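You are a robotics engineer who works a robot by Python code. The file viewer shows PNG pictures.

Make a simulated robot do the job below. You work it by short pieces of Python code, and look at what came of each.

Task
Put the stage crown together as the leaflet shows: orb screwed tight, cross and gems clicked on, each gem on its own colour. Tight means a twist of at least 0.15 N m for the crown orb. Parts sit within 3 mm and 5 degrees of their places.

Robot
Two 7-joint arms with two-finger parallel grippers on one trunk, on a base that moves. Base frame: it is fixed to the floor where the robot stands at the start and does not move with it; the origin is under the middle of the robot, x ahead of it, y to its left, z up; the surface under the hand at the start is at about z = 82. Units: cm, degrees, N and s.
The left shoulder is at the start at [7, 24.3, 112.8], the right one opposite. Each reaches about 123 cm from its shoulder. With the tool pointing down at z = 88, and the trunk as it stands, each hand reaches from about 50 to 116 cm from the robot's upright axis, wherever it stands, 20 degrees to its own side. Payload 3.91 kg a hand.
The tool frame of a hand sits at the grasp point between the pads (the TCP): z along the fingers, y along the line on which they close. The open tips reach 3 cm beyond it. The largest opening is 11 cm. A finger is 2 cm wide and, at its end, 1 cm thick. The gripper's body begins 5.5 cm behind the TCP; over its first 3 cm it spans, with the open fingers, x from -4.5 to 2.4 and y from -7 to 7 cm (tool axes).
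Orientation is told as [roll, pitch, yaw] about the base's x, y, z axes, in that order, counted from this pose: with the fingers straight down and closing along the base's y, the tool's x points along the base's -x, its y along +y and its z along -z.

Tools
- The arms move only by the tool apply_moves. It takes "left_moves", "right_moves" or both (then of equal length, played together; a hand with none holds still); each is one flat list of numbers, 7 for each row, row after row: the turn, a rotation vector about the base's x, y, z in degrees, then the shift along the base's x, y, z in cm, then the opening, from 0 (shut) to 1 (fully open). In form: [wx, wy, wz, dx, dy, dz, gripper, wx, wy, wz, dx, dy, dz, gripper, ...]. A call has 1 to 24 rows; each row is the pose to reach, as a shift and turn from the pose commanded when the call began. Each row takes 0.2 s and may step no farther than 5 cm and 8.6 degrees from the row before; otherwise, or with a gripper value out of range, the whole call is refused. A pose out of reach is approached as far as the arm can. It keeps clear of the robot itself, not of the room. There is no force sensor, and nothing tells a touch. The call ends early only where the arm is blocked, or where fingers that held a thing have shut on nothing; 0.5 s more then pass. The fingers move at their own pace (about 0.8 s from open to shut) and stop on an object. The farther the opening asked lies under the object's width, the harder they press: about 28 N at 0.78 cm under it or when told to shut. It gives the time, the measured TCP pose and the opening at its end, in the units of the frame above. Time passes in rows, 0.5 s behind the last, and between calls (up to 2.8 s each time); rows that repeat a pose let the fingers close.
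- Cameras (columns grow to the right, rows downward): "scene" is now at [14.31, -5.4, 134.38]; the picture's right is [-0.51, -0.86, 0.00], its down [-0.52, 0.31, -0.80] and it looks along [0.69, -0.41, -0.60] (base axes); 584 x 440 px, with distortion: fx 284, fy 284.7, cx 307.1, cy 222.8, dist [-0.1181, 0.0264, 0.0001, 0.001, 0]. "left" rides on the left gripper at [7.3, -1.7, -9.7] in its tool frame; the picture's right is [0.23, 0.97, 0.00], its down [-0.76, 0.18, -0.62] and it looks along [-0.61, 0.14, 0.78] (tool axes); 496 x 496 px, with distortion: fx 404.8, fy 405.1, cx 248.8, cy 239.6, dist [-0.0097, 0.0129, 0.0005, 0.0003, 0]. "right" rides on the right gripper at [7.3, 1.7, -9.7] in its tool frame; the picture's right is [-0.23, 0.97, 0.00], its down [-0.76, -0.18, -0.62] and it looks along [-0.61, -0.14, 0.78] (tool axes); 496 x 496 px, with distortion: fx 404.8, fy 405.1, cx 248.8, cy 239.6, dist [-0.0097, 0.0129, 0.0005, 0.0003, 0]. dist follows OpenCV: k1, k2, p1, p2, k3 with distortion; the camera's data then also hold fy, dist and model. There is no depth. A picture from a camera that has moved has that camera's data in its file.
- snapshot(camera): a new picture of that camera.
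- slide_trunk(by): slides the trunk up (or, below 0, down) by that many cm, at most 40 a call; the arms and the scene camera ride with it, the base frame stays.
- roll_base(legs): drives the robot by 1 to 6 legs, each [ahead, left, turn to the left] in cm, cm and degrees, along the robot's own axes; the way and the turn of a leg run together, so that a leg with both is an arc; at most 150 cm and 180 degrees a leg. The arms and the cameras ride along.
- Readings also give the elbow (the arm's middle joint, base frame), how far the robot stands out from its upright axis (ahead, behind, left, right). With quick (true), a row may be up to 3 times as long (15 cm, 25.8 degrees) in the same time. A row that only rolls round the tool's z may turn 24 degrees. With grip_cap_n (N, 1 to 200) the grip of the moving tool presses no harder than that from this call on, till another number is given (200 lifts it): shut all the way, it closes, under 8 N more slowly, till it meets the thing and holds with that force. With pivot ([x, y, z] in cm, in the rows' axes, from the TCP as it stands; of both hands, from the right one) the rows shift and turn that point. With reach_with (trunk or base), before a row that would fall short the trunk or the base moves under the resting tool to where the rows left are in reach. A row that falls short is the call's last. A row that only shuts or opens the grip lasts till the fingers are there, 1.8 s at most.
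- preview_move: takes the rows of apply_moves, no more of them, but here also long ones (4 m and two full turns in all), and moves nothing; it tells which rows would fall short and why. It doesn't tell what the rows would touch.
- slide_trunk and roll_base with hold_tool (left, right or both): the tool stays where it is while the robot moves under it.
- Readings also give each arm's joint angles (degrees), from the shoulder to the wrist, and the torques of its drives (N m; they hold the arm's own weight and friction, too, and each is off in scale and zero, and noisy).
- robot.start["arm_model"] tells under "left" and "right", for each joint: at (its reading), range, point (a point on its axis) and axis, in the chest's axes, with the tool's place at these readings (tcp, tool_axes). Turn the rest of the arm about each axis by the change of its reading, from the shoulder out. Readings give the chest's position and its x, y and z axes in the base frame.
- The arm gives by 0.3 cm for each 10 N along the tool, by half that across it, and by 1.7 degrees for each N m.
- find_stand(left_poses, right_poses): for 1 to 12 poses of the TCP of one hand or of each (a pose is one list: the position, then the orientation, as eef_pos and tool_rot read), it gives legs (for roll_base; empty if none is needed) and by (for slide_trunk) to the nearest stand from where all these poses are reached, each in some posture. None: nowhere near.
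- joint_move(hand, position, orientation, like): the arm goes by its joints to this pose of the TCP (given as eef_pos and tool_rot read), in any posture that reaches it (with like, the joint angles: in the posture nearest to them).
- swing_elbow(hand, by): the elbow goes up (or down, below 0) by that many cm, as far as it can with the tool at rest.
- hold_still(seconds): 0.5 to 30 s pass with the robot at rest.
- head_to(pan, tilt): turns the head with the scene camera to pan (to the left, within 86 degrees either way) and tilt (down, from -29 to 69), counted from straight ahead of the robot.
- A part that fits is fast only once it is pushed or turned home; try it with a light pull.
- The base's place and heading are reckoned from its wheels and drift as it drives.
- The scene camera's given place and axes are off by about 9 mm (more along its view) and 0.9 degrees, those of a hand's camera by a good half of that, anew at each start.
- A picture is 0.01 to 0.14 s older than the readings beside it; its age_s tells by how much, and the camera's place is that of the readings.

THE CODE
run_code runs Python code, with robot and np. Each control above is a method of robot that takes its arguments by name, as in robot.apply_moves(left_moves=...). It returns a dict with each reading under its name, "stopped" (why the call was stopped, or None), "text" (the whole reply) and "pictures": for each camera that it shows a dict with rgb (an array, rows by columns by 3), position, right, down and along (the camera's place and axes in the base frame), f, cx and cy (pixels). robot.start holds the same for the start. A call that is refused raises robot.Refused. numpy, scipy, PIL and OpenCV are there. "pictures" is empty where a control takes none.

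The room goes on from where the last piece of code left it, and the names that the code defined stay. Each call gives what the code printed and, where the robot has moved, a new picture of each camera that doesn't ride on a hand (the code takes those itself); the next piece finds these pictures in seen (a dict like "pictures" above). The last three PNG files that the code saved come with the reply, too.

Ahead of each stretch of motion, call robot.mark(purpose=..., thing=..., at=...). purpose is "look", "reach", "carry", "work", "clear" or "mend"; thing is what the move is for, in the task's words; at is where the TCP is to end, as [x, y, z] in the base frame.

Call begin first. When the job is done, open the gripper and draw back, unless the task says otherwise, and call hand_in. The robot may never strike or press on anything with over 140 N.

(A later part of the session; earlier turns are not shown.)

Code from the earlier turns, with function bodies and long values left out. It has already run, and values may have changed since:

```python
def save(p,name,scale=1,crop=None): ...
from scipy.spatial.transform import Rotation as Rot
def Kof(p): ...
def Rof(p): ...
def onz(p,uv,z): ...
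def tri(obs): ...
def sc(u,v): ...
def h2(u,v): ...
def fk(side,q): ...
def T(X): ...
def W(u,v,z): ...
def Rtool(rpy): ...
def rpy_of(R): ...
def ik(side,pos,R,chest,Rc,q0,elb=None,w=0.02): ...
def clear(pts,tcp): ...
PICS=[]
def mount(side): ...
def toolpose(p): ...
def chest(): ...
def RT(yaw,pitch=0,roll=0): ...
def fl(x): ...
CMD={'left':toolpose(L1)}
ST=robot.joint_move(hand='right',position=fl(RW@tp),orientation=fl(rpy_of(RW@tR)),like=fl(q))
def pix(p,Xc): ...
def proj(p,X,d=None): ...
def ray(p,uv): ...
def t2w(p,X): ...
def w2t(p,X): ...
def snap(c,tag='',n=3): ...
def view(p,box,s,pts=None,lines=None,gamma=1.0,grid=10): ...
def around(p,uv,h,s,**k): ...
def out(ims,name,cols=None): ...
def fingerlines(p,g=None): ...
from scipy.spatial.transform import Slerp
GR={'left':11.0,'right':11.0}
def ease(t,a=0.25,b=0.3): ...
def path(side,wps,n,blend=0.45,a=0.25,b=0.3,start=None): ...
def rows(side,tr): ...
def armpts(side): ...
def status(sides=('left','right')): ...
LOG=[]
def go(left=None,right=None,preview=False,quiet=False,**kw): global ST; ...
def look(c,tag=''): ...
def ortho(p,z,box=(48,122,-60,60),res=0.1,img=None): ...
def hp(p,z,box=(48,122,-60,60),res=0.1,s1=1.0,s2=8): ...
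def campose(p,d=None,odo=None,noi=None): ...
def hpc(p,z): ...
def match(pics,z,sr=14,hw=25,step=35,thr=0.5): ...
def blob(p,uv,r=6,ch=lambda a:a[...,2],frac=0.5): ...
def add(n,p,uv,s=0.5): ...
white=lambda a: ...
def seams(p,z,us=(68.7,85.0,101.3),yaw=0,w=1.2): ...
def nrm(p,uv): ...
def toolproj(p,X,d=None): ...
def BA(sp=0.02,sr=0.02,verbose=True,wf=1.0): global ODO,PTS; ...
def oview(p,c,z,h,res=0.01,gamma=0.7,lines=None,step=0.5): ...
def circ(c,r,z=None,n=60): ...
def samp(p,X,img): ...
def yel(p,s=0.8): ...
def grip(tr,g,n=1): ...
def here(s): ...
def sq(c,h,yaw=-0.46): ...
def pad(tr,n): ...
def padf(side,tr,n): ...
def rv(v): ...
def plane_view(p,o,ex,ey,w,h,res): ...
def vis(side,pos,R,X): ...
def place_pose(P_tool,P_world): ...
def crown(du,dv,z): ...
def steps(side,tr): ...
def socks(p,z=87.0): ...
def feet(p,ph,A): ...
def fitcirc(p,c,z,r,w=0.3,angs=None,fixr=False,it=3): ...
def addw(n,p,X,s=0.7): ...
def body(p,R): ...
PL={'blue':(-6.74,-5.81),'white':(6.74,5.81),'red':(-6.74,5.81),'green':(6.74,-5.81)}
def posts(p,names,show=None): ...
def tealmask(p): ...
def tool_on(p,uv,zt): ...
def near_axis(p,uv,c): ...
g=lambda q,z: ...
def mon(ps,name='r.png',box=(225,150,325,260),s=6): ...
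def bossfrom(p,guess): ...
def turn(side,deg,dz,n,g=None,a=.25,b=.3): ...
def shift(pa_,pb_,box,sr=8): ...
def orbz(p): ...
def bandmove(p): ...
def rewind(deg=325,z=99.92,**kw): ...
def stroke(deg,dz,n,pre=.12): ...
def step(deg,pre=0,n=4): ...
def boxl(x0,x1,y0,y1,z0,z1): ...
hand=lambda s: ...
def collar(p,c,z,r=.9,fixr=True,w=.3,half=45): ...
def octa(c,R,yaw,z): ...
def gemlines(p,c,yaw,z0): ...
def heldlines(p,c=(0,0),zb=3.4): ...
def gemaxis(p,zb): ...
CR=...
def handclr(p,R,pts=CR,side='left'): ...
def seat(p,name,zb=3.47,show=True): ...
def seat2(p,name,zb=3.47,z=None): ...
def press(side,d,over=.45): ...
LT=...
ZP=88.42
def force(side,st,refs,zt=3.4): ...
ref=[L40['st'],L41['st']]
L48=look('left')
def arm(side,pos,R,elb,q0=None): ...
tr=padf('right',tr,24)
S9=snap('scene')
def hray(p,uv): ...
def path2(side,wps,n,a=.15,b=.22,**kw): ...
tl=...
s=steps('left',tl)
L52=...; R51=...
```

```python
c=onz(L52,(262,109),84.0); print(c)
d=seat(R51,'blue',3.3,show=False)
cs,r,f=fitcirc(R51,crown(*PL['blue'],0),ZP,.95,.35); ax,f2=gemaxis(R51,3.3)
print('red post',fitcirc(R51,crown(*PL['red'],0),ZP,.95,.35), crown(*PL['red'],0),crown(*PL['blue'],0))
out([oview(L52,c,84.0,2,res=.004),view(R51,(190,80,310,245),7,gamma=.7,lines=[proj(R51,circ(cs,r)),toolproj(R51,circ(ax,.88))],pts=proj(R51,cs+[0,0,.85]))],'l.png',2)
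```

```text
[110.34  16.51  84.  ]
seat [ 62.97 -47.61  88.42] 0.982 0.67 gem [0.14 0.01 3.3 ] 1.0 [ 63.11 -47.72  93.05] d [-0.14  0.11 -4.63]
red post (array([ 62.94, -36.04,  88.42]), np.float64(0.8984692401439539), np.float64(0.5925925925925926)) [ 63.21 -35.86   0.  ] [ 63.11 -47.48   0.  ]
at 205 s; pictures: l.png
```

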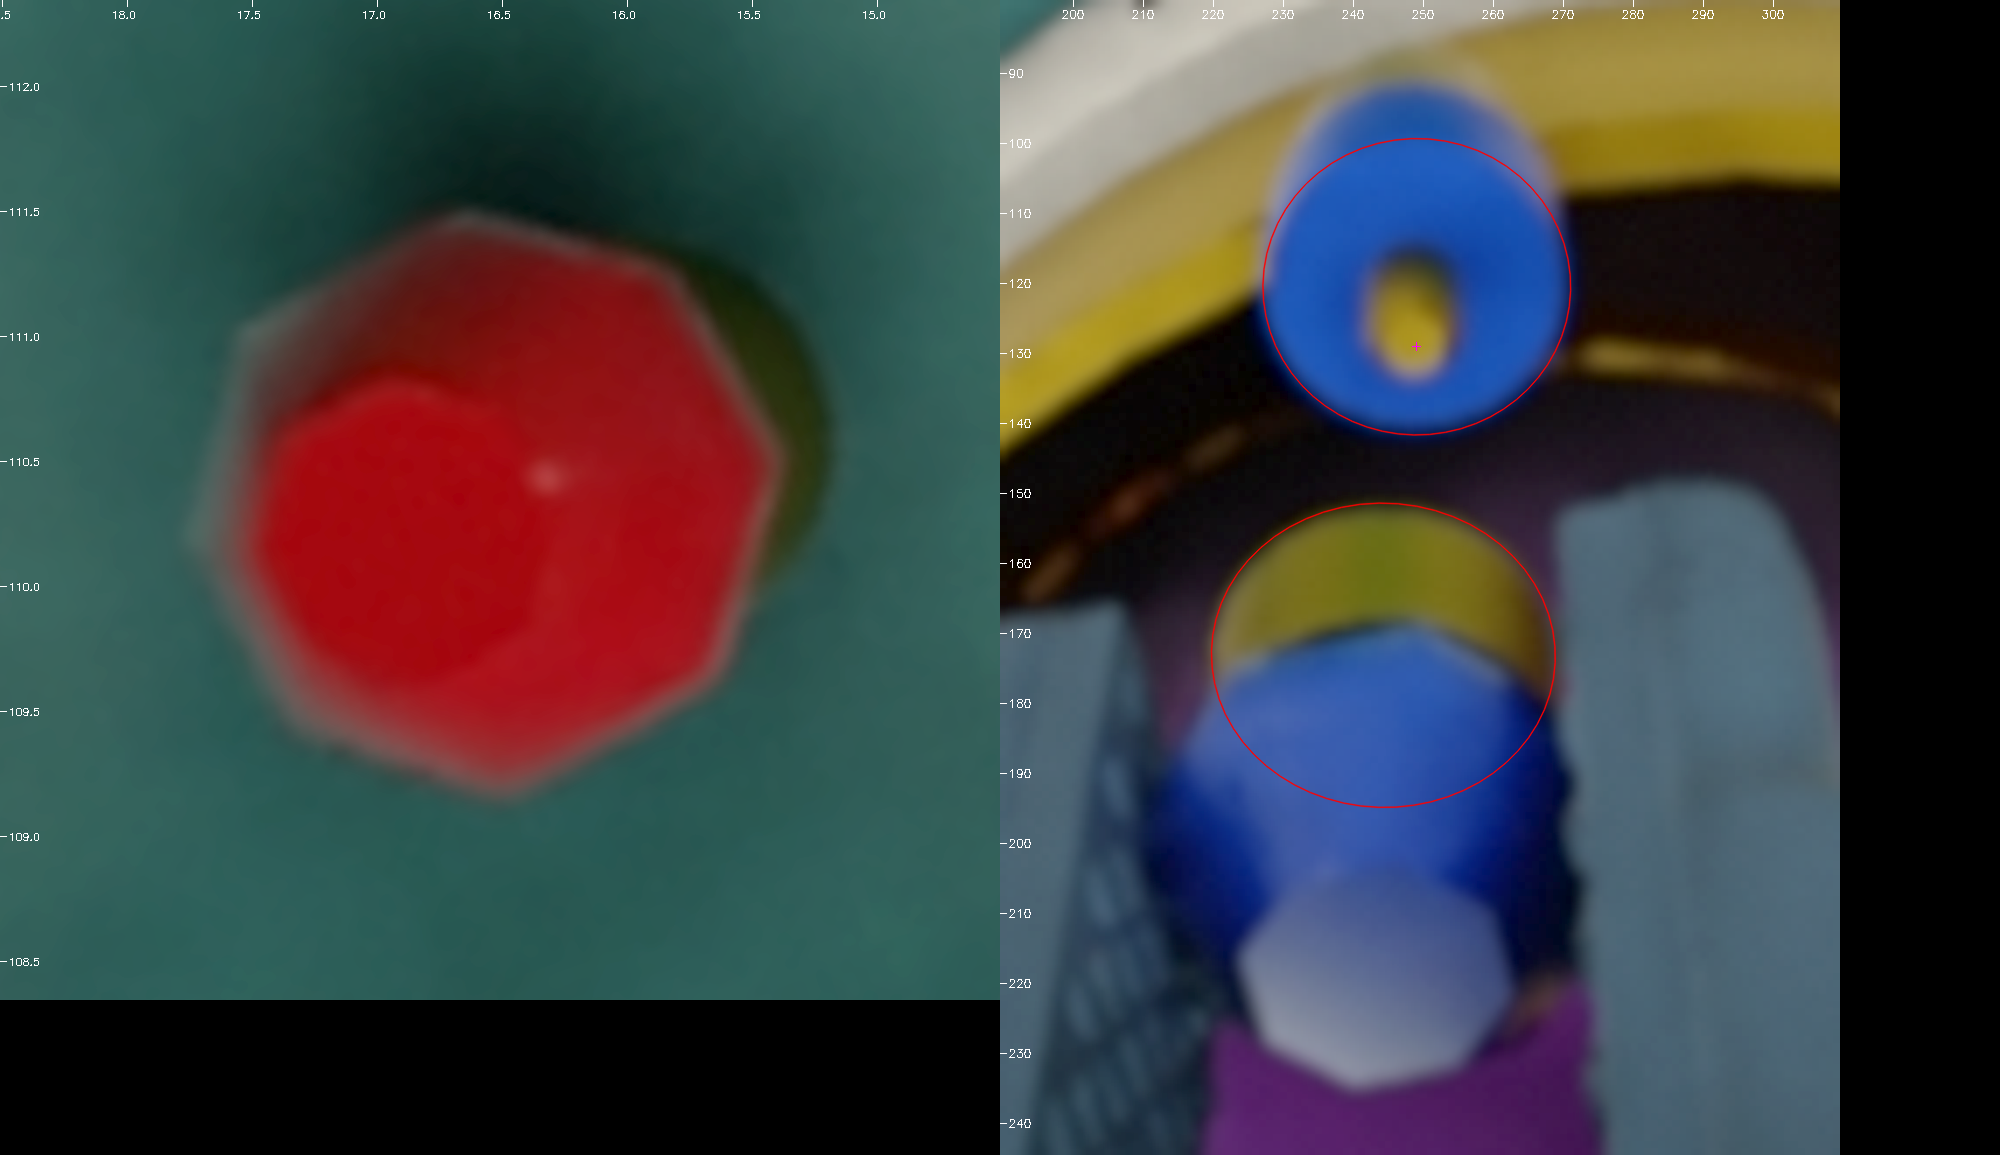

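```python
for n in range(39,52):
    p=globals().get('R%d'%n)
    if p is None: continue
    x,R=toolpose(p)
    try: 
        ax=gemaxis(p,3.3)
    except Exception as e: ax=None
    print(n,p['i'],x,rpy_of(R),ax, shift(R51,p,(225,150,265,230)))
for st,c in LOG[-26:-15]:
    print(st['clock'],'R',c['right'][0],rpy_of(c['right'][1]),T(st['right_eef_pos']),st['right_finger_gap'])
```

```text
39 92 [ 89.92 -63.09  96.  ] [  0.15 -31.89 102.85] (array([0.39, 0.05, 3.06]), np.float64(0.8666666666666667)) [-0.75  2.5   0.54]
40 94 [ 89.93 -63.09  96.  ] [  0.16 -31.9  102.84] (array([0.41, 0.05, 3.05]), np.float64(0.6666666666666666)) [-0.62  2.    0.56]
41 96 [ 89.89 -63.05  96.03] [  0.13 -31.88 102.87] (array([0.39, 0.05, 3.06]), np.float64(0.7857142857142857)) [-0.62  1.88  0.57]
42 98 [ 89.93 -63.11  96.  ] [  0.16 -31.9  102.83] (array([0.42, 0.05, 3.04]), np.float64(0.7142857142857143)) [-0.5   1.88  0.56]
43 99 [ 89.93 -63.07  96.05] [  0.13 -31.88 102.86] (array([0.38, 0.06, 3.06]), np.float64(0.9166666666666666)) [-0.5   1.75  0.57]
44 102 [ 89.95 -63.07  96.01] [  0.16 -31.88 102.84] (array([0.4 , 0.06, 3.05]), np.float64(0.7692307692307693)) [-0.5   4.62  0.52]
45 105 [ 89.95 -63.08  96.01] [  0.15 -31.89 102.86] (array([0.39, 0.05, 3.06]), np.float64(0.7692307692307693)) [-0.25  3.88  0.54]
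46 107 [ 89.95 -63.08  96.01] [  0.15 -31.88 102.85] (array([0.4 , 0.05, 3.05]), np.float64(0.6428571428571429)) [-0.12  3.88  0.54]
47 109 [ 89.95 -63.05  96.02] [  0.15 -31.88 102.86] (array([0.38, 0.06, 3.07]), np.float64(0.6875)) [-0.12  3.75  0.54]
48 111 [ 89.85 -63.12  96.09] [  0.05 -31.87 102.99] (array([0.42, 0.05, 3.04]), np.float64(0.5625)) [-0.12  3.75  0.54]
49 113 [ 89.85 -63.1   96.05] [  0.06 -31.88 103.01] (array([0.39, 0.06, 3.06]), np.float64(0.7142857142857143)) [-0.12  3.88  0.54]
50 115 [ 89.95 -63.18  96.07] [  0.13 -31.81 102.94] (array([0.39, 0.04, 3.06]), np.float64(0.6153846153846154)) [-0.12  3.75  0.54]
51 124 [ 63.2  -47.64  96.35] [ 0.06 -0.29 44.79] (array([0.14, 0.01, 3.3 ]), np.float64(1.0)) [0. 0. 1.]
150.7 R [ 79.36 -55.24  99.  ] [  0. -52. 125.] [ 79.37 -55.48  98.99] 10.78
152.3 R [ 79.36 -55.24  99.  ] [  0. -52. 125.] [ 79.37 -55.51  98.98] 10.78
153.9 R [ 79.36 -55.24  99.  ] [  0. -52. 125.] [ 79.34 -55.47  99.02] 10.78
154.8 R [ 79.36 -55.24  99.  ] [  0. -52. 125.] [ 79.37 -55.49  99.  ] 10.78
155.8 R [ 79.36 -55.24  99.  ] [  0. -52. 125.] [ 79.38 -55.5   98.98] 10.78
160.4 R [ 86.91 -46.44  94.  ] [ 0.  0. 90.] [ 86.93 -46.31  93.92] 4.98
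163.4 R [ 87.18 -45.49  85.6 ] [ 0.  0. 74.] [ 87.21 -45.34  85.5 ] 2.03
168.3 R [ 90. -63.  96.] [  0. -32. 103.] [ 89.94 -63.09  96.01] 2.03
169.8 R [ 90. -63.  96.] [  0. -32. 103.] [ 89.94 -63.09  96.01] 2.03
171.4 R [ 90. -63.  96.] [  0. -32. 103.] [ 89.91 -63.05  96.04] 2.03
172.2 R [ 90. -63.  96.] [  0. -32. 103.] [ 89.96 -63.14  95.97] 2.03
at 205 s; pictures: none, as the robot has not moved
```

```python
refR=[{k:v for k,v in ST.items() if k!='pictures'}]
g=np.array([110.14,16.51,85.6])
tl=path2('left',[(g+[0,0,3.5],RT(73.85),5),(g,None,4.5)],8,a=.25,b=.45); tl=grip(tl,0)
p,R=CMD['right']; pr=p+[d[0],d[1],d[2]+1.2]
tr=pad(path2('right',[(pr,R,0)],6,a=.3,b=.5),len(tl))
print(steps('left',tl),pr)
robot.mark(purpose='reach',thing='red gem',at=fl(W(*g)))
go(left=tl,right=tr)
refR.append({k:v for k,v in ST.items() if k!='pictures'})
L53=look('left'); R52=look('right')
print(gemaxis(L53,3.45))
d2,im=seat2(R52,'blue',3.3)
out([view(L53,(190,100,300,240),6,gamma=.7),im],'l.png',2)
```

```text
(np.float64(2.0397223006210927), np.float64(5.27485779801883)) [ 63.01 -47.39  92.87]
t 207.1 stopped None trunk [-72.8, 21.2]
left cmd [110.14  16.51  85.6 ] [ 0.    0.   73.85] read [110.03  16.51  85.63] [ 0.1  0.  73.8] gap 1.99
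   q [76.6, 37.3, -92.3, 68.5, -96.5, 75.9, -73.6] tau [46.05, 7.25, 13.64, -1.18, -0.57, 0.69, 0.14] elbow [ 66.  40. 117.] clr [26. 12.  3.  8.]
right cmd [ 63.01 -47.39  92.87] [ 0.    0.   44.55] read [ 63.05 -47.34  92.94] [-0.1 -0.3 44.8] gap 2.03
   q [64.9, 75.3, -86.0, 138.2, 69.9, -80.9, 19.0] tau [21.27, 9.52, 13.04, 8.28, -0.16, -0.18, -0.09] elbow [ 37. -90. 121.] clr [63. 59. 28. 22.]
pic 125 left [110.24  16.51  85.6 ] [-0.05  0.03 73.67] off cmd [0.1 0.  0. ] [-0.04 -0.04 -0.18]
pic 126 right [ 63.05 -47.52  93.  ] [ 0.09 -0.24 44.83] off cmd [ 0.04 -0.13  0.12] [ 0.24 -0.11  0.28]
(array([-0.08, -0.01,  3.45]), np.float64(0.9714285714285714))
seat [ 63.06 -47.59  88.42] 0.8 gem [0.13 0.04 3.3 ] 1.0 [ 62.94 -47.56  89.7 ] d [ 0.12 -0.03 -1.28]
at 207 s; pictures: scene, l.png
```

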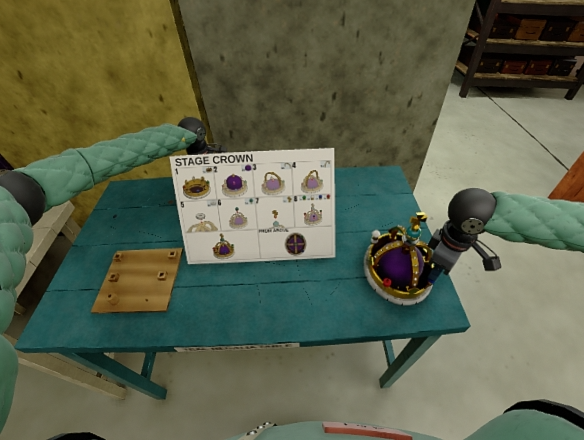

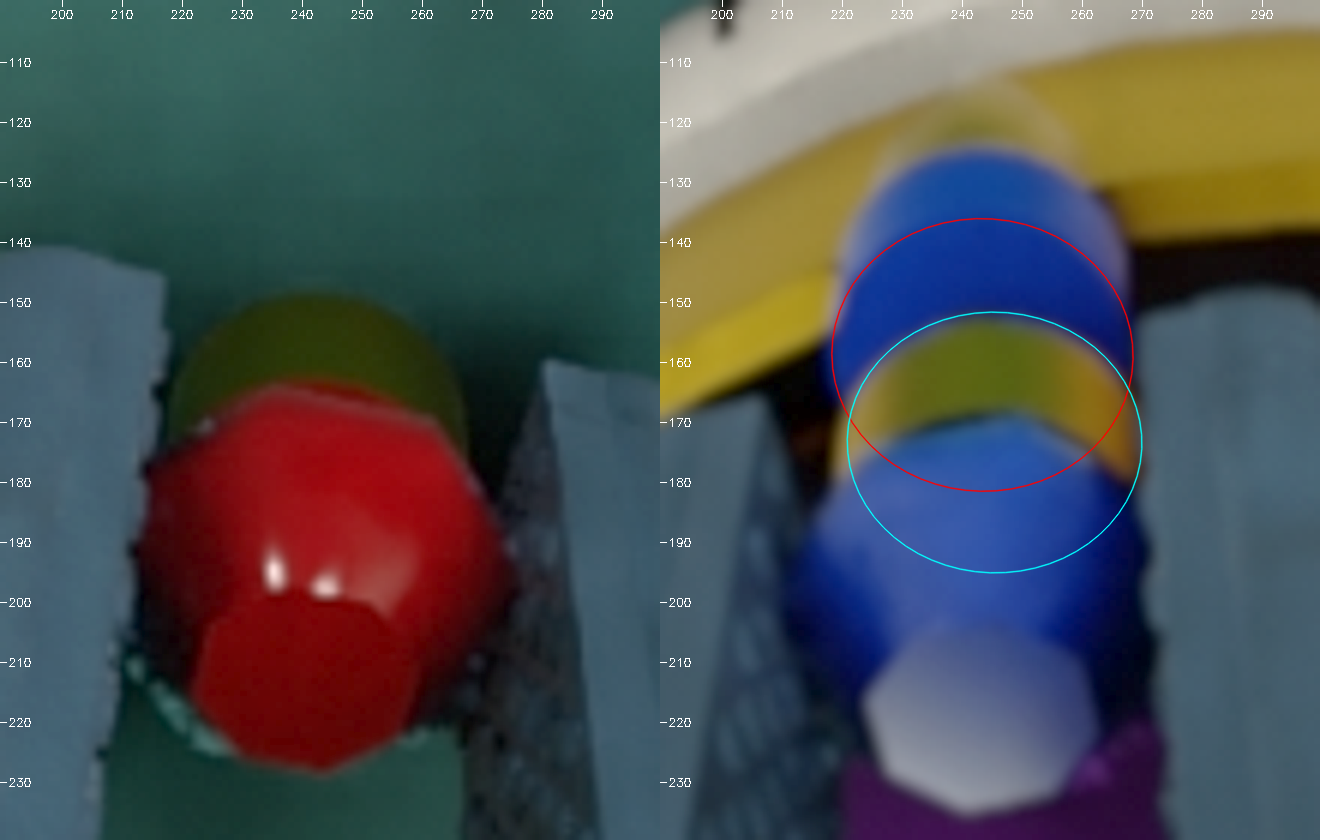

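```python
d2=np.array([0.10,-0.01,-1.25]); p,R=CMD['right']
robot.mark(purpose='work',thing='blue gem',at=fl(W(*(p+d2))))
press('right',d2,over=.85)
R53=look('right'); print(force('right',ST,refR))
d3,im=seat2(R53,'blue',3.3,z=t2w(R53,[0,0,3.3])[2])
out([view(R53,(190,100,300,240),6,gamma=.7),im],'l.png',2)
```

```text
t 208.8 stopped None trunk [-72.8, 21.2]
right cmd [ 63.11 -47.4   90.77] [ 0.    0.   44.55] read [ 63.02 -47.52  91.67] [-0.1 -0.1 44.7] gap 2.03
   q [63.7, 74.8, -86.4, 137.3, 68.7, -80.2, 18.8] tau [13.52, 5.23, 6.18, 3.41, -0.85, 1.73, -0.44] elbow [ 37. -90. 121.] clr [63. 59. 28. 21.]
pic 127 right [ 63.02 -47.58  91.75] [-0.21 -0.12 44.81] off cmd [-0.09 -0.19  0.98] [-0.07 -0.23  0.26]
[  5.8    5.83 -24.2 ]
seat [ 63.04 -47.62  88.45] 0.86 gem [0.09 0.03 3.3 ] 0.86 [ 62.95 -47.63  88.45] d [0.09 0.01 0.  ]
at 209 s; pictures: scene, l.png
```

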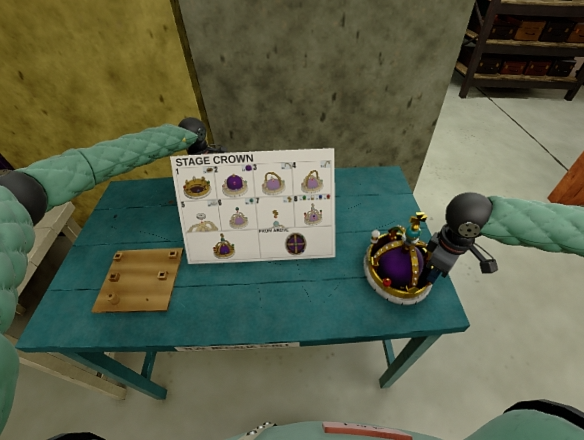

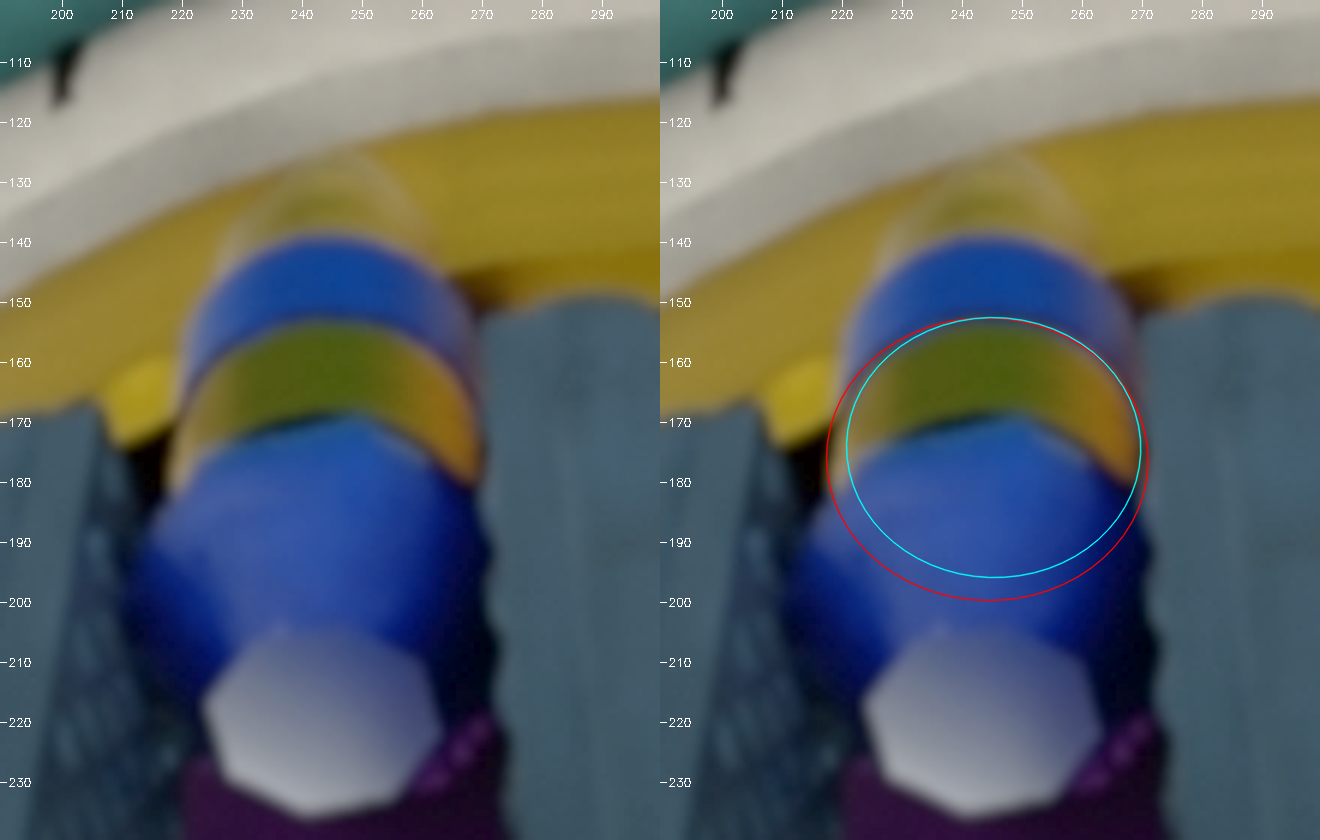

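```python
p,R=CMD['right']; q=np.array([63.07,-47.43,91.85])
robot.mark(purpose='work',thing='blue gem',at=fl(W(*q)))
go(right=[(p+(q-p)*k,R,0) for k in (.33,.68,.9,1)])
R54=look('right'); print(shift(R53,R54,(215,119,275,147)),shift(R53,R54,(225,160,265,235)),force('right',ST,refR),force('right',ST,refR[:1]),force('right',ST,refR[1:]))
out([view(R53,(190,100,300,240),6,gamma=.7),view(R54,(190,100,300,240),6,gamma=.7)],'l.png',2)
```

```text
t 209.7 stopped None trunk [-72.8, 21.2]
right cmd [ 63.07 -47.43  91.85] [ 0.    0.   44.55] read [ 63.02 -47.54  91.66] [ 0.1 -0.2 44.8] gap 2.0
   q [63.7, 75.1, -86.2, 137.6, 68.7, -80.2, 18.9] tau [23.8, 10.07, 14.3, 8.49, -0.45, -0.15, -0.34] elbow [ 37. -90. 121.] clr [63. 59. 28. 21.]
pic 128 right [ 62.92 -47.6   91.62] [ 0.02 -0.19 44.83] off cmd [-0.15 -0.17 -0.23] [ 0.15 -0.12  0.28]
[-0.25  0.    1.  ] [-0.12  0.5   1.  ] [ 0.07 -0.68  5.26] [-0.94 -0.86  6.82] [ 1.08 -0.49  3.71]
at 210 s; pictures: scene, l.png
```

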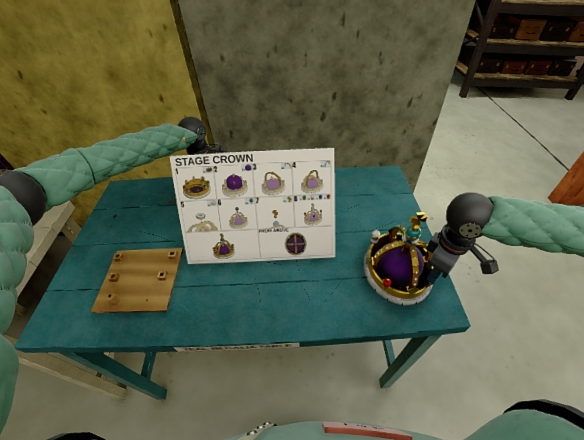

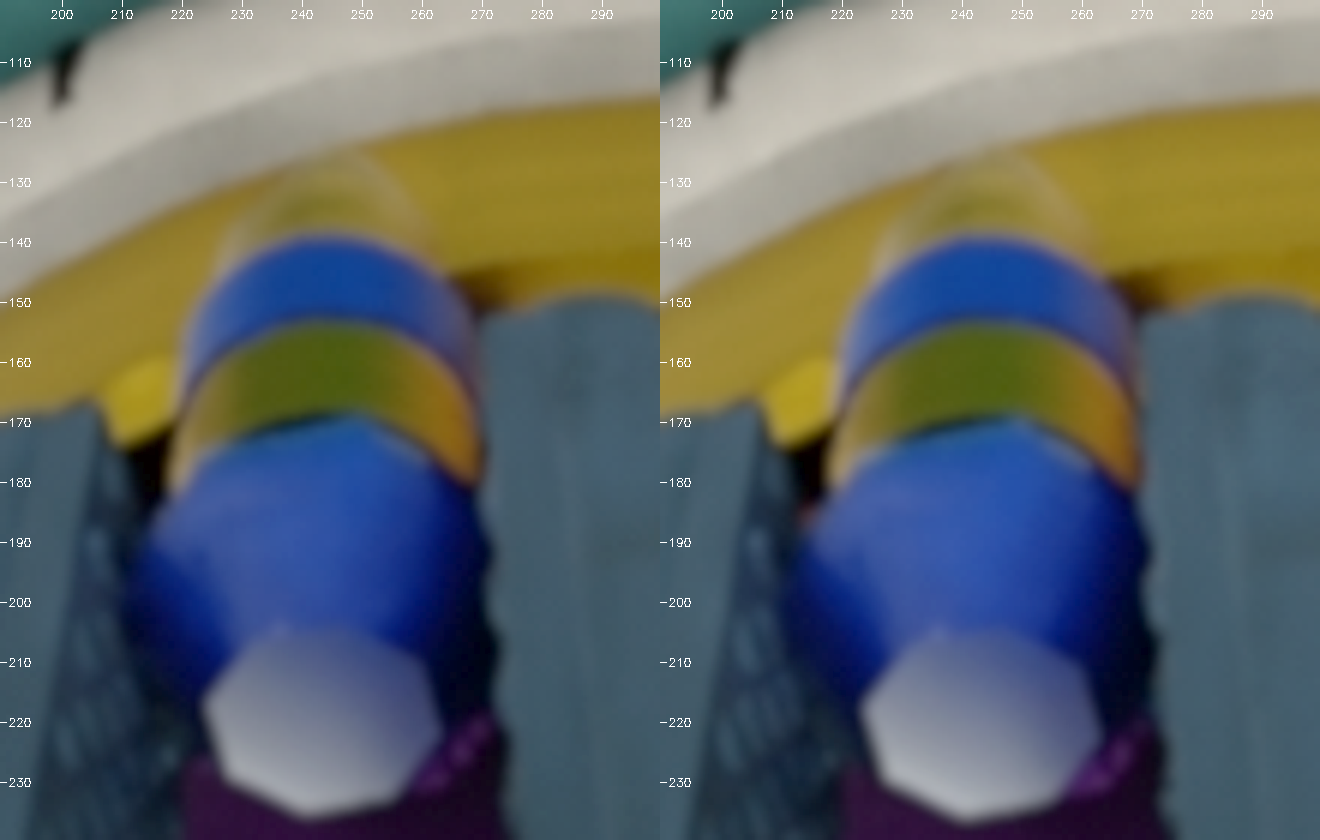

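```python
for st,c in LOG:
    if 189<st['clock']<200: print(st['clock'],c['left'][0],force('left',st,ref))
p,R=CMD['right']; pn=np.array([p[0],p[1],91.62])
robot.mark(purpose='clear',thing='blue gem',at=fl(W(*pn)))
go(right=[(pn,R,0),(pn,R,3.5)])
R55=look('right'); print(shift(R53,R55,(215,119,275,147)),shift(R53,R55,(225,160,265,235)),force('right',ST,refR))
tl=path2('left',[([109.5,16,98],RT(68),0),([104,10,118],RT(45),0),([74,-18,116],RT(-20),0),([63.15,-35.9,96.3],RT(-45.45),0)],24,a=.14,b=.2)
tr=pad(path2('right',[([62.9,-47.6,102],R,3.5),([65,-64,106],RT(70),6)],12,a=.25,b=.35),24)
print(steps('left',tl),steps('right',tr))
for a,b in zip(tl,tr): print(a[0].round(1),rpy_of(a[1]).round(0),handclr(a[0],a[1]),handclr(a[0],a[1],LT),arm('left',a[0],a[1],119)[3].round(0),'|',b[0].round(1),handclr(b[0],b[1],CR,'right'))
go(left=tl,right=tr,preview=True)
out([view(R53,(190,100,300,240),6,gamma=.7),view(R55,(190,100,300,240),6,gamma=.7)],'l.png',2)
```

```text
190.0 [ 76.56 -35.81  91.46] [  0.83  -4.92 -13.95]
191.0 [ 76.56 -35.81  92.21] [-1.1  -0.23 -0.77]
192.8 [ 76.56 -35.81  91.12] [ -2.48  -1.64 -15.8 ]
193.8 [ 76.56 -35.81  92.04] [-2.37 -2.83  2.37]
194.3 [ 76.6  -35.77  92.07] [-0.17  0.41 -1.27]
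195.4 [ 76.6  -35.77  94.3 ] [ 0.09  0.61 -0.89]
197.7 [ 76.59 -35.76  90.9 ] [  2.15  -3.37 -24.26]
198.7 [ 76.59 -35.76  92.07] [0.19 1.09 6.44]
199.4 [ 76.59 -35.76  91.87] [-0.09  0.13  0.36]
t 210.4 stopped None trunk [-72.8, 21.2]
right cmd [ 63.07 -47.43  91.62] [ 0.    0.   44.55] read [ 63.04 -47.52  91.64] [ 0.1 -0.2 44.8] gap 3.52
   q [63.6, 75.1, -86.2, 137.6, 68.7, -80.1, 18.9] tau [21.24, 10.77, 12.48, 8.45, -0.29, 0.05, -0.19] elbow [ 37. -90. 121.] clr [63. 59. 28. 21.]
pic 129 right [ 62.93 -47.59  91.6 ] [ 0.07 -0.2  44.84] off cmd [-0.14 -0.16 -0.02] [ 0.19 -0.1   0.29]
[-0.5  -0.62  1.  ] [-0.25  0.    0.98] [-0.38  0.14  0.52]
(np.float64(5.153652074416405), np.float64(8.834840905352024)) (np.float64(3.1713560424115363), np.float64(5.35401825200084))
[110.1  16.5  86.4] [ 0.  0. 73.] 58.9 9.7 [26. 12.  4.  9.] | [ 63.1 -47.4  92.2] 2.4
[110.   16.4  88.8] [ 0.  0. 72.] 58.7 10.0 [26. 13.  4.  9.] | [ 63.  -47.5  93.8] 2.5
[109.8  16.2  92.6] [ 0.  0. 71.] 58.4 10.4 [27. 14.  5.  9.] | [ 63.  -47.5  96.4] 3.2
[109.3  15.7  97.6] [ 0.  0. 68.] 58.0 10.8 [28. 14.  7. 10.] | [ 63.  -47.9  99.6] 3.5
[108.2  14.6 102.6] [ 0.  0. 63.] 56.7 10.6 [28. 15.  9.  9.] | [ 63.2 -49.5 101.9] 5.2
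[106.9  13.2 107.3] [ 0.  0. 57.] 55.4 10.7 [28. 16. 11.  9.] | [ 63.5 -52.1 103.1] 7.3
[105.4  11.6 112. ] [ 0.  0. 52.] 54.3 10.8 [28. 16. 13. 10.] | [ 63.9 -55.2 103.8] 9.7
[102.9   9.  115.6] [ 0.  0. 46.] 51.9 9.4 [27. 16. 15. 10.] | [ 64.3 -58.2 104.6] 12.3
[100.2   6.5 117.1] [ 0.  0. 38.] 49.1 8.3 [27. 16. 15. 10.] | [ 64.6 -60.8 105.2] 14.6
[ 96.9   3.3 117.5] [ 0.  0. 30.] 45.5 6.7 [26. 16. 15.  9.] | [ 64.8 -62.6 105.7] 16.4
[ 93.1  -0.2 117.3] [ 0.  0. 21.] 41.6 5.7 [26. 15. 16.  8.] | [ 65.  -63.6 105.9] 17.4
[ 89.3  -3.7 117. ] [ 0.  0. 13.] 38.2 5.4 [25. 15. 16.  7.] | [ 65. -64. 106.] 17.8
[ 85.6  -7.2 116.8] [0. 0. 5.] 33.7 6.4 [24. 14. 16.  8.] | [ 65. -64. 106.] 17.8
[ 81.8 -10.7 116.4] [ 0.  0. -3.] 29.0 9.0 [22. 14. 16.  9.] | [ 65. -64. 106.] 17.8
[ 78.4 -14.2 115.6] [  0.   0. -12.] 24.6 11.1 [20. 14. 16. 11.] | [ 65. -64. 106.] 17.8
[ 75.5 -17.4 114.1] [  0.   0. -20.] 20.4 12.5 [18. 14. 16. 12.] | [ 65. -64. 106.] 17.8
[ 72.6 -21.  111.8] [  0.   0. -25.] 15.8 13.6 [15. 13. 15. 13.] | [ 65. -64. 106.] 17.8
[ 70.2 -24.4 108.8] [  0.   0. -29.] 11.9 13.9 [14. 12. 15. 13.] | [ 65. -64. 106.] 17.8
[ 68.1 -27.7 105.4] [  0.   0. -34.] 7.8 13.7 [12. 12. 14. 14.] | [ 65. -64. 106.] 17.8
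[ 66.3 -30.6 102.1] [  0.   0. -38.] 4.9 13.9 [11. 11. 14. 14.] | [ 65. -64. 106.] 17.8
[ 64.9 -33.   99.5] [  0.   0. -41.] 3.8 14.6 [11. 11. 13. 15.] | [ 65. -64. 106.] 17.8
[ 63.9 -34.6  97.7] [  0.   0. -44.] 3.5 15.3 [11. 11. 13. 15.] | [ 65. -64. 106.] 17.8
[ 63.3 -35.6  96.6] [  0.   0. -45.] 3.2 15.8 [11. 11. 13. 16.] | [ 65. -64. 106.] 17.8
[ 63.2 -35.9  96.3] [  0.   0. -45.] 3.1 15.9 [11. 11. 13. 16.] | [ 65. -64. 106.] 17.8
every row is in reach
at 210 s; pictures: scene, l.png
```

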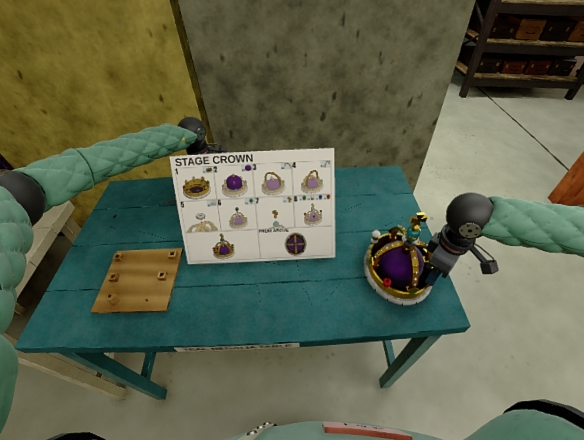

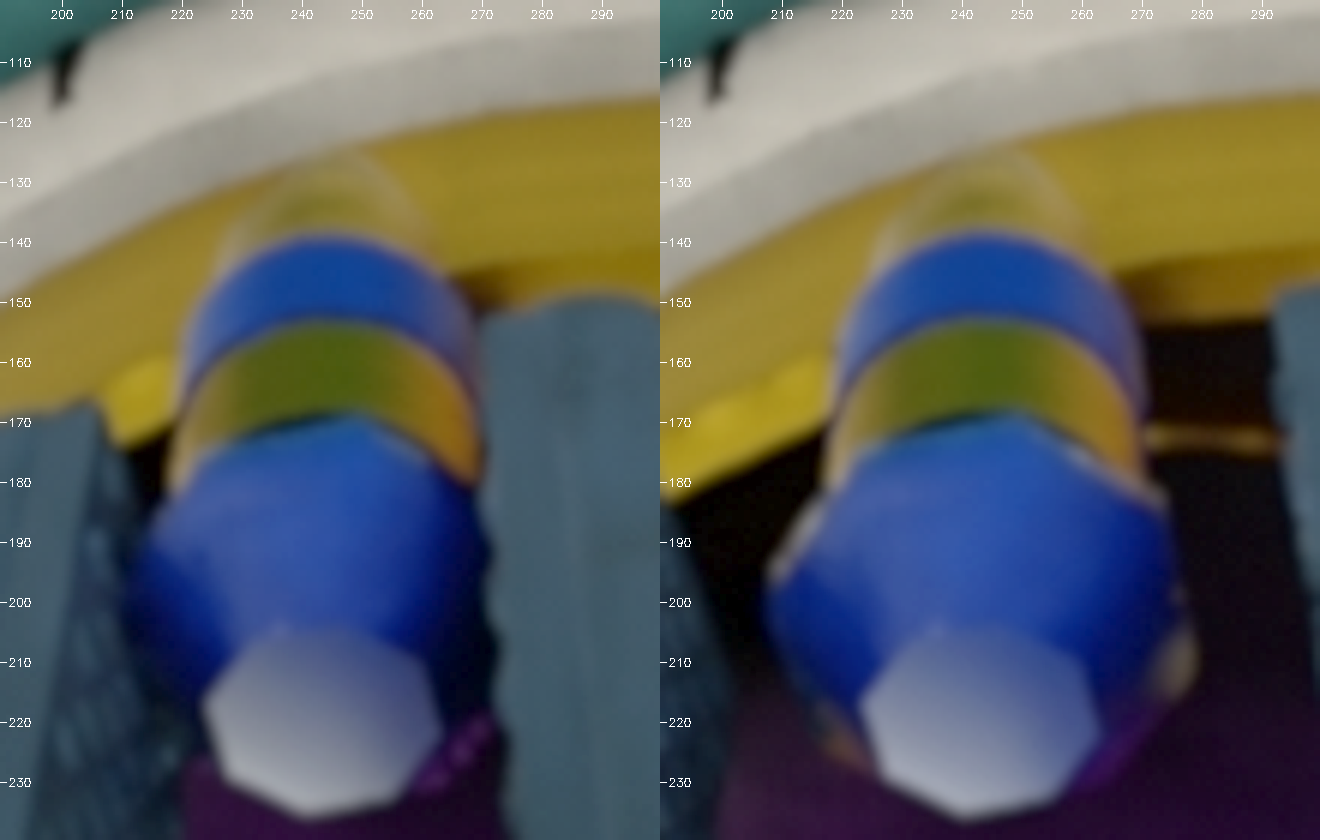

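```python
rg=[st for st,c in LOG if st['clock'] in (168.3,169.8,173.0)]
for st,c in LOG:
    if 168<st['clock']<174: print(st['clock'],c['left'][0],force('left',st,rg))
tl=path2('left',[([109.3,15.8,97],RT(66),0),([103,9,117],RT(38),0),([75,-17,115],RT(-15),0),([63.12,-35.9,96.3],RT(-45.45),0)],24,a=.13,b=.19)
s=steps('left',tl); print(s,min(handclr(a[0],a[1],LT) for a in tl),min(handclr(a[0],a[1]) for a in tl))
if s[0]<4.99 and s[1]<8.58:
    robot.mark(purpose='carry',thing='red gem',at=fl(W(63.12,-35.9,96.3)))
    go(left=tl,right=tr)
    ref2=[{k:v for k,v in ST.items() if k!='pictures'}]
    L54=look('left'); R56=look('right')
    d=seat(L54,'red',3.42,show=False)
    cs,r,f=fitcirc(L54,crown(*PL['red'],0),ZP,.95,.35); ax,f2=gemaxis(L54,3.42)
    out([view(R56,(0,0,496,496),2,gamma=.7),view(L54,(185,70,305,240),6,gamma=.7,lines=[proj(L54,circ(cs,r)),toolproj(L54,circ(ax,.88))],pts=proj(L54,cs+[0,0,.85]))],'l.png',2)
```

```text
168.3 [ 76.5  -47.53  96.3 ] [ 0.53 -0.24 -0.08]
169.8 [ 76.68 -47.56  93.  ] [0.04 0.09 1.09]
171.4 [ 76.67 -47.54  91.43] [ -0.82  -1.27 -13.38]
172.2 [ 76.67 -47.54  92.18] [-1.45  1.2   6.86]
173.0 [ 76.67 -47.54  91.92] [-0.58  0.14 -0.98]
(np.float64(4.868981515876215), np.float64(7.965001990984609)) 4.4 3.1
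t 215.7 stopped None trunk [-72.8, 21.2]
left cmd [ 63.12 -35.9   96.3 ] [  0.     0.   -45.45] read [ 63.18 -36.1   96.46] [ -0.1   0.1 -45.2] gap 1.99
   q [81.8, 6.9, -97.2, 115.2, -101.2, 86.0, -115.5] tau [36.82, -0.54, 15.24, 0.67, -0.63, 0.59, 0.19] elbow [ 76.  13. 120.] clr [11. 11. 14. 16.]
right cmd [ 65. -64. 106.] [ 0.  0. 70.] read [ 64.86 -64.25 105.91] [ 0.1  0.  70.1] gap 5.8
   q [73.3, 91.9, -77.0, 132.0, 87.6, -86.8, -30.5] tau [14.54, 7.13, 14.29, 3.38, -0.4, -0.11, -0.37] elbow [ 23. -92. 129.] clr [68. 74. 44. 38.]
pic 130 left [ 63.24 -36.06  96.29] [ -0.04   0.17 -45.39] off cmd [ 0.12 -0.16 -0.01] [0.09 0.15 0.06]
pic 131 right [ 64.86 -64.15 106.11] [ 0.14 -0.12 70.3 ] off cmd [-0.14 -0.15  0.11] [0.16 0.09 0.3 ]
seat [ 63.08 -35.7   88.42] 0.944 0.87 gem [-0.04 -0.01  3.42] 1.0 [ 63.25 -36.08  92.87] d [-0.17  0.39 -4.45]
at 216 s; pictures: scene, l.png
```

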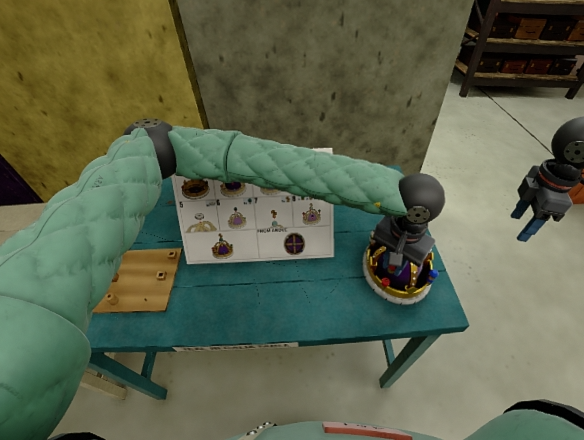

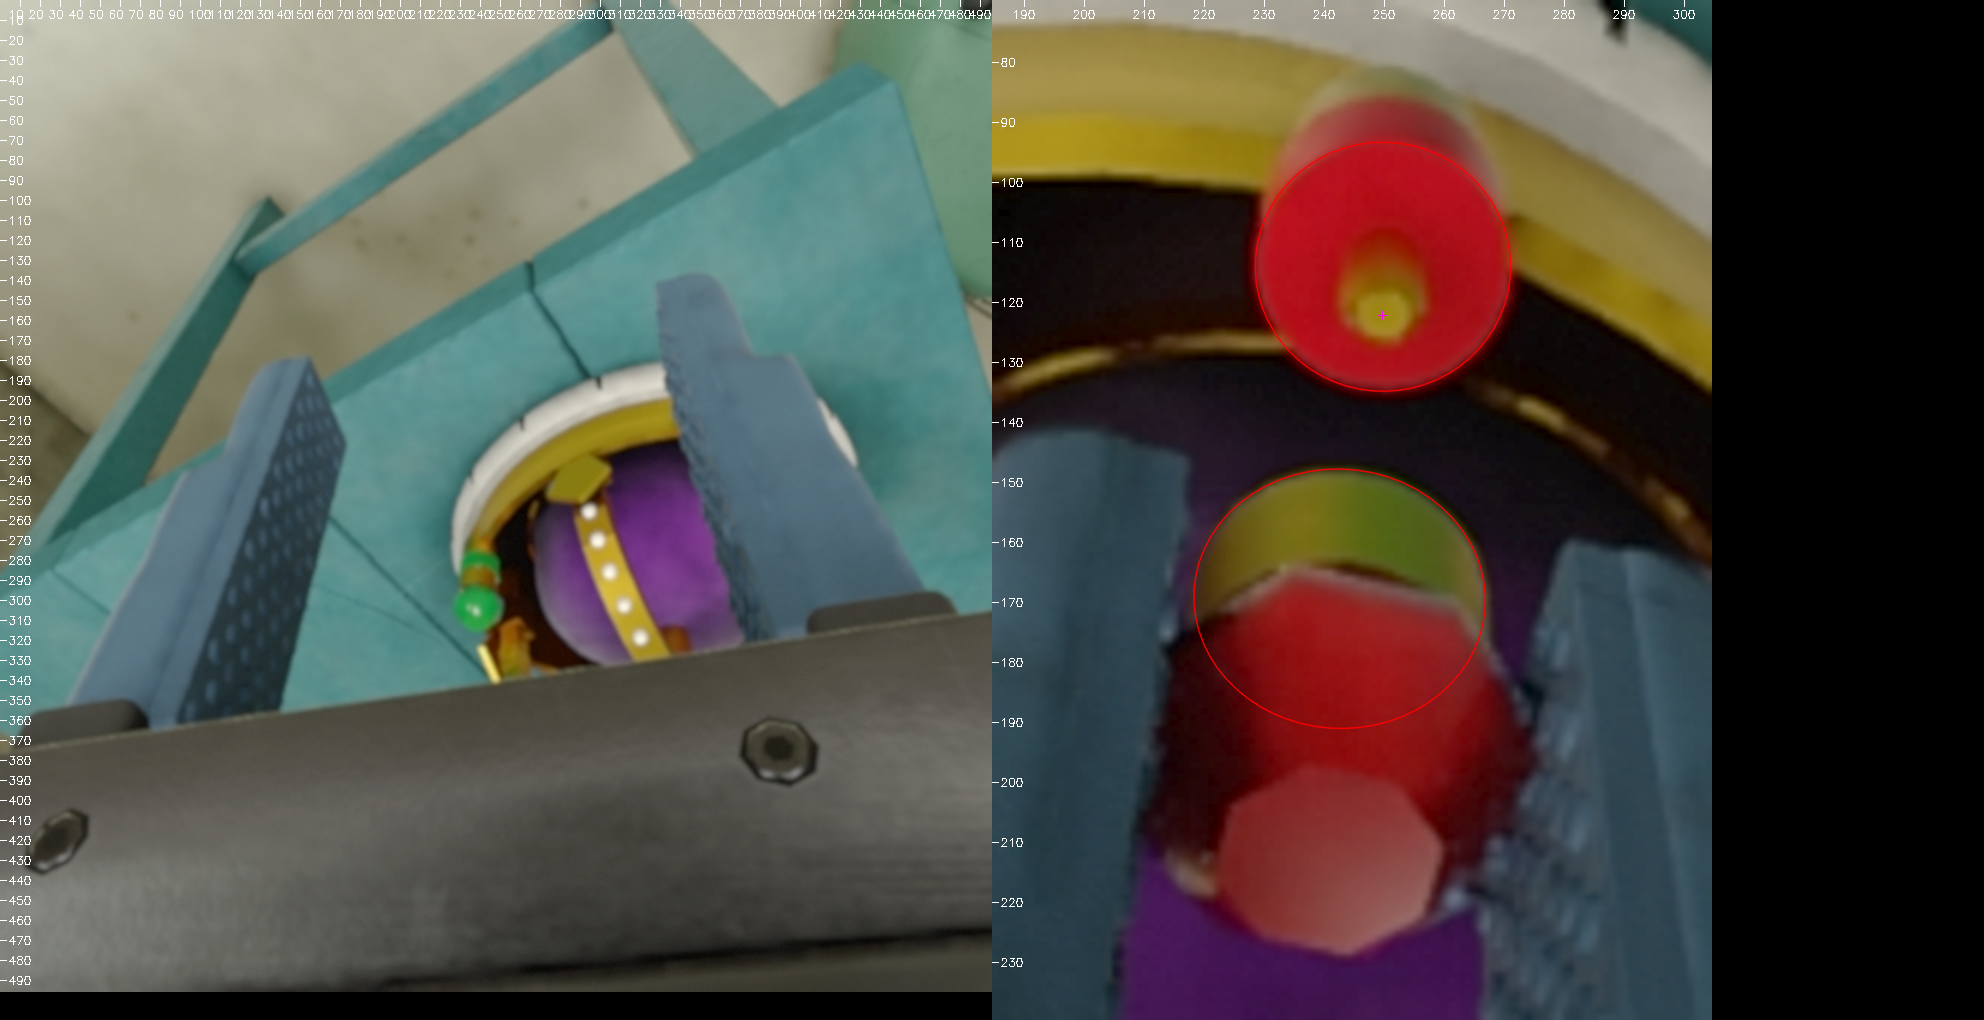

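```python
p,R=CMD['left']; pr=p+[d[0],d[1],d[2]+1.2]
robot.mark(purpose='carry',thing='red gem',at=fl(W(*pr)))
go(left=path2('left',[(pr,R,0)],5,a=.3,b=.5))
ref2.append({k:v for k,v in ST.items() if k!='pictures'})
L55=look('left'); d2,im=seat2(L55,'red',3.42)
out([view(L55,(190,100,300,240),6,gamma=.7),im],'l.png',2)
```

```text
t 217.0 stopped None trunk [-72.8, 21.2]
left cmd [ 62.95 -35.51  93.05] [  0.     0.   -45.45] read [ 62.97 -35.64  93.09] [ -0.1   0.1 -45.1] gap 1.99
   q [80.0, 7.2, -99.5, 114.8, -103.9, 84.4, -115.6] tau [36.91, 0.32, 15.03, 1.47, -0.47, 0.58, 0.33] elbow [ 75.  13. 118.] clr [10. 10. 13. 14.]
pic 132 left [ 63.04 -35.54  93.09] [  0.01   0.17 -45.26] off cmd [ 0.09 -0.02  0.04] [0.13 0.12 0.19]
seat [ 63.12 -35.7   88.42] 0.89 gem [-0.03 -0.01  3.42] 0.97 [ 63.05 -35.56  89.67] d [ 0.07 -0.14 -1.25]
at 217 s; pictures: scene, l.png
```

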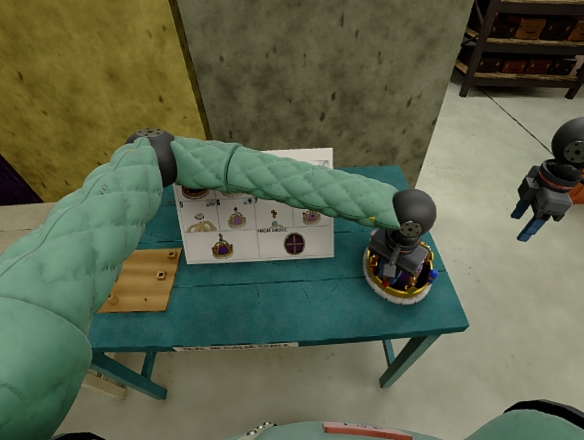

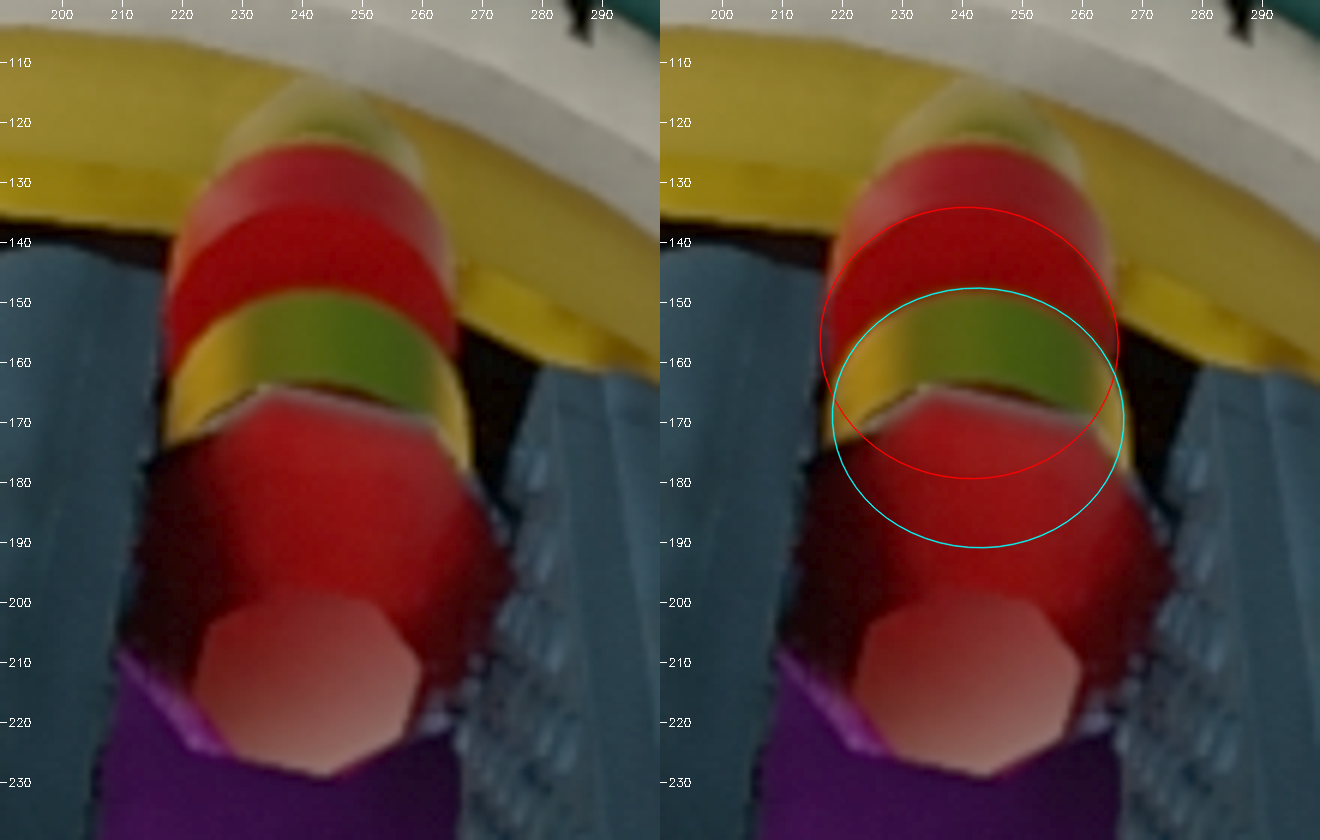

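```python
d2=np.array([0.045,-0.10,-1.22]); p,R=CMD['left']
robot.mark(purpose='work',thing='red gem',at=fl(W(*(p+d2))))
press('left',d2,over=.9)
L56=look('left'); print(force('left',ST,ref2))
out([view(L48,(190,100,300,240),6,gamma=.7),view(L56,(190,100,300,240),6,gamma=.7)],'l.png',2)
```

```text
t 218.6 stopped None trunk [-72.8, 21.2]
left cmd [ 63.   -35.61  90.93] [  0.     0.   -45.45] read [ 63.01 -35.63  91.92] [ -0.2   0.  -45.1] gap 1.99
   q [79.3, 7.0, -100.3, 114.0, -104.8, 83.8, -116.0] tau [28.98, 0.92, 3.92, -2.4, -0.78, 0.37, 0.33] elbow [ 75.  13. 118.] clr [10. 10. 13. 14.]
pic 133 left [ 62.92 -35.7   91.78] [ -0.1    0.08 -45.29] off cmd [-0.08 -0.09  0.84] [-0.01  0.13  0.16]
[  0.89  -1.34 -22.83]
at 219 s; pictures: scene, l.png
```

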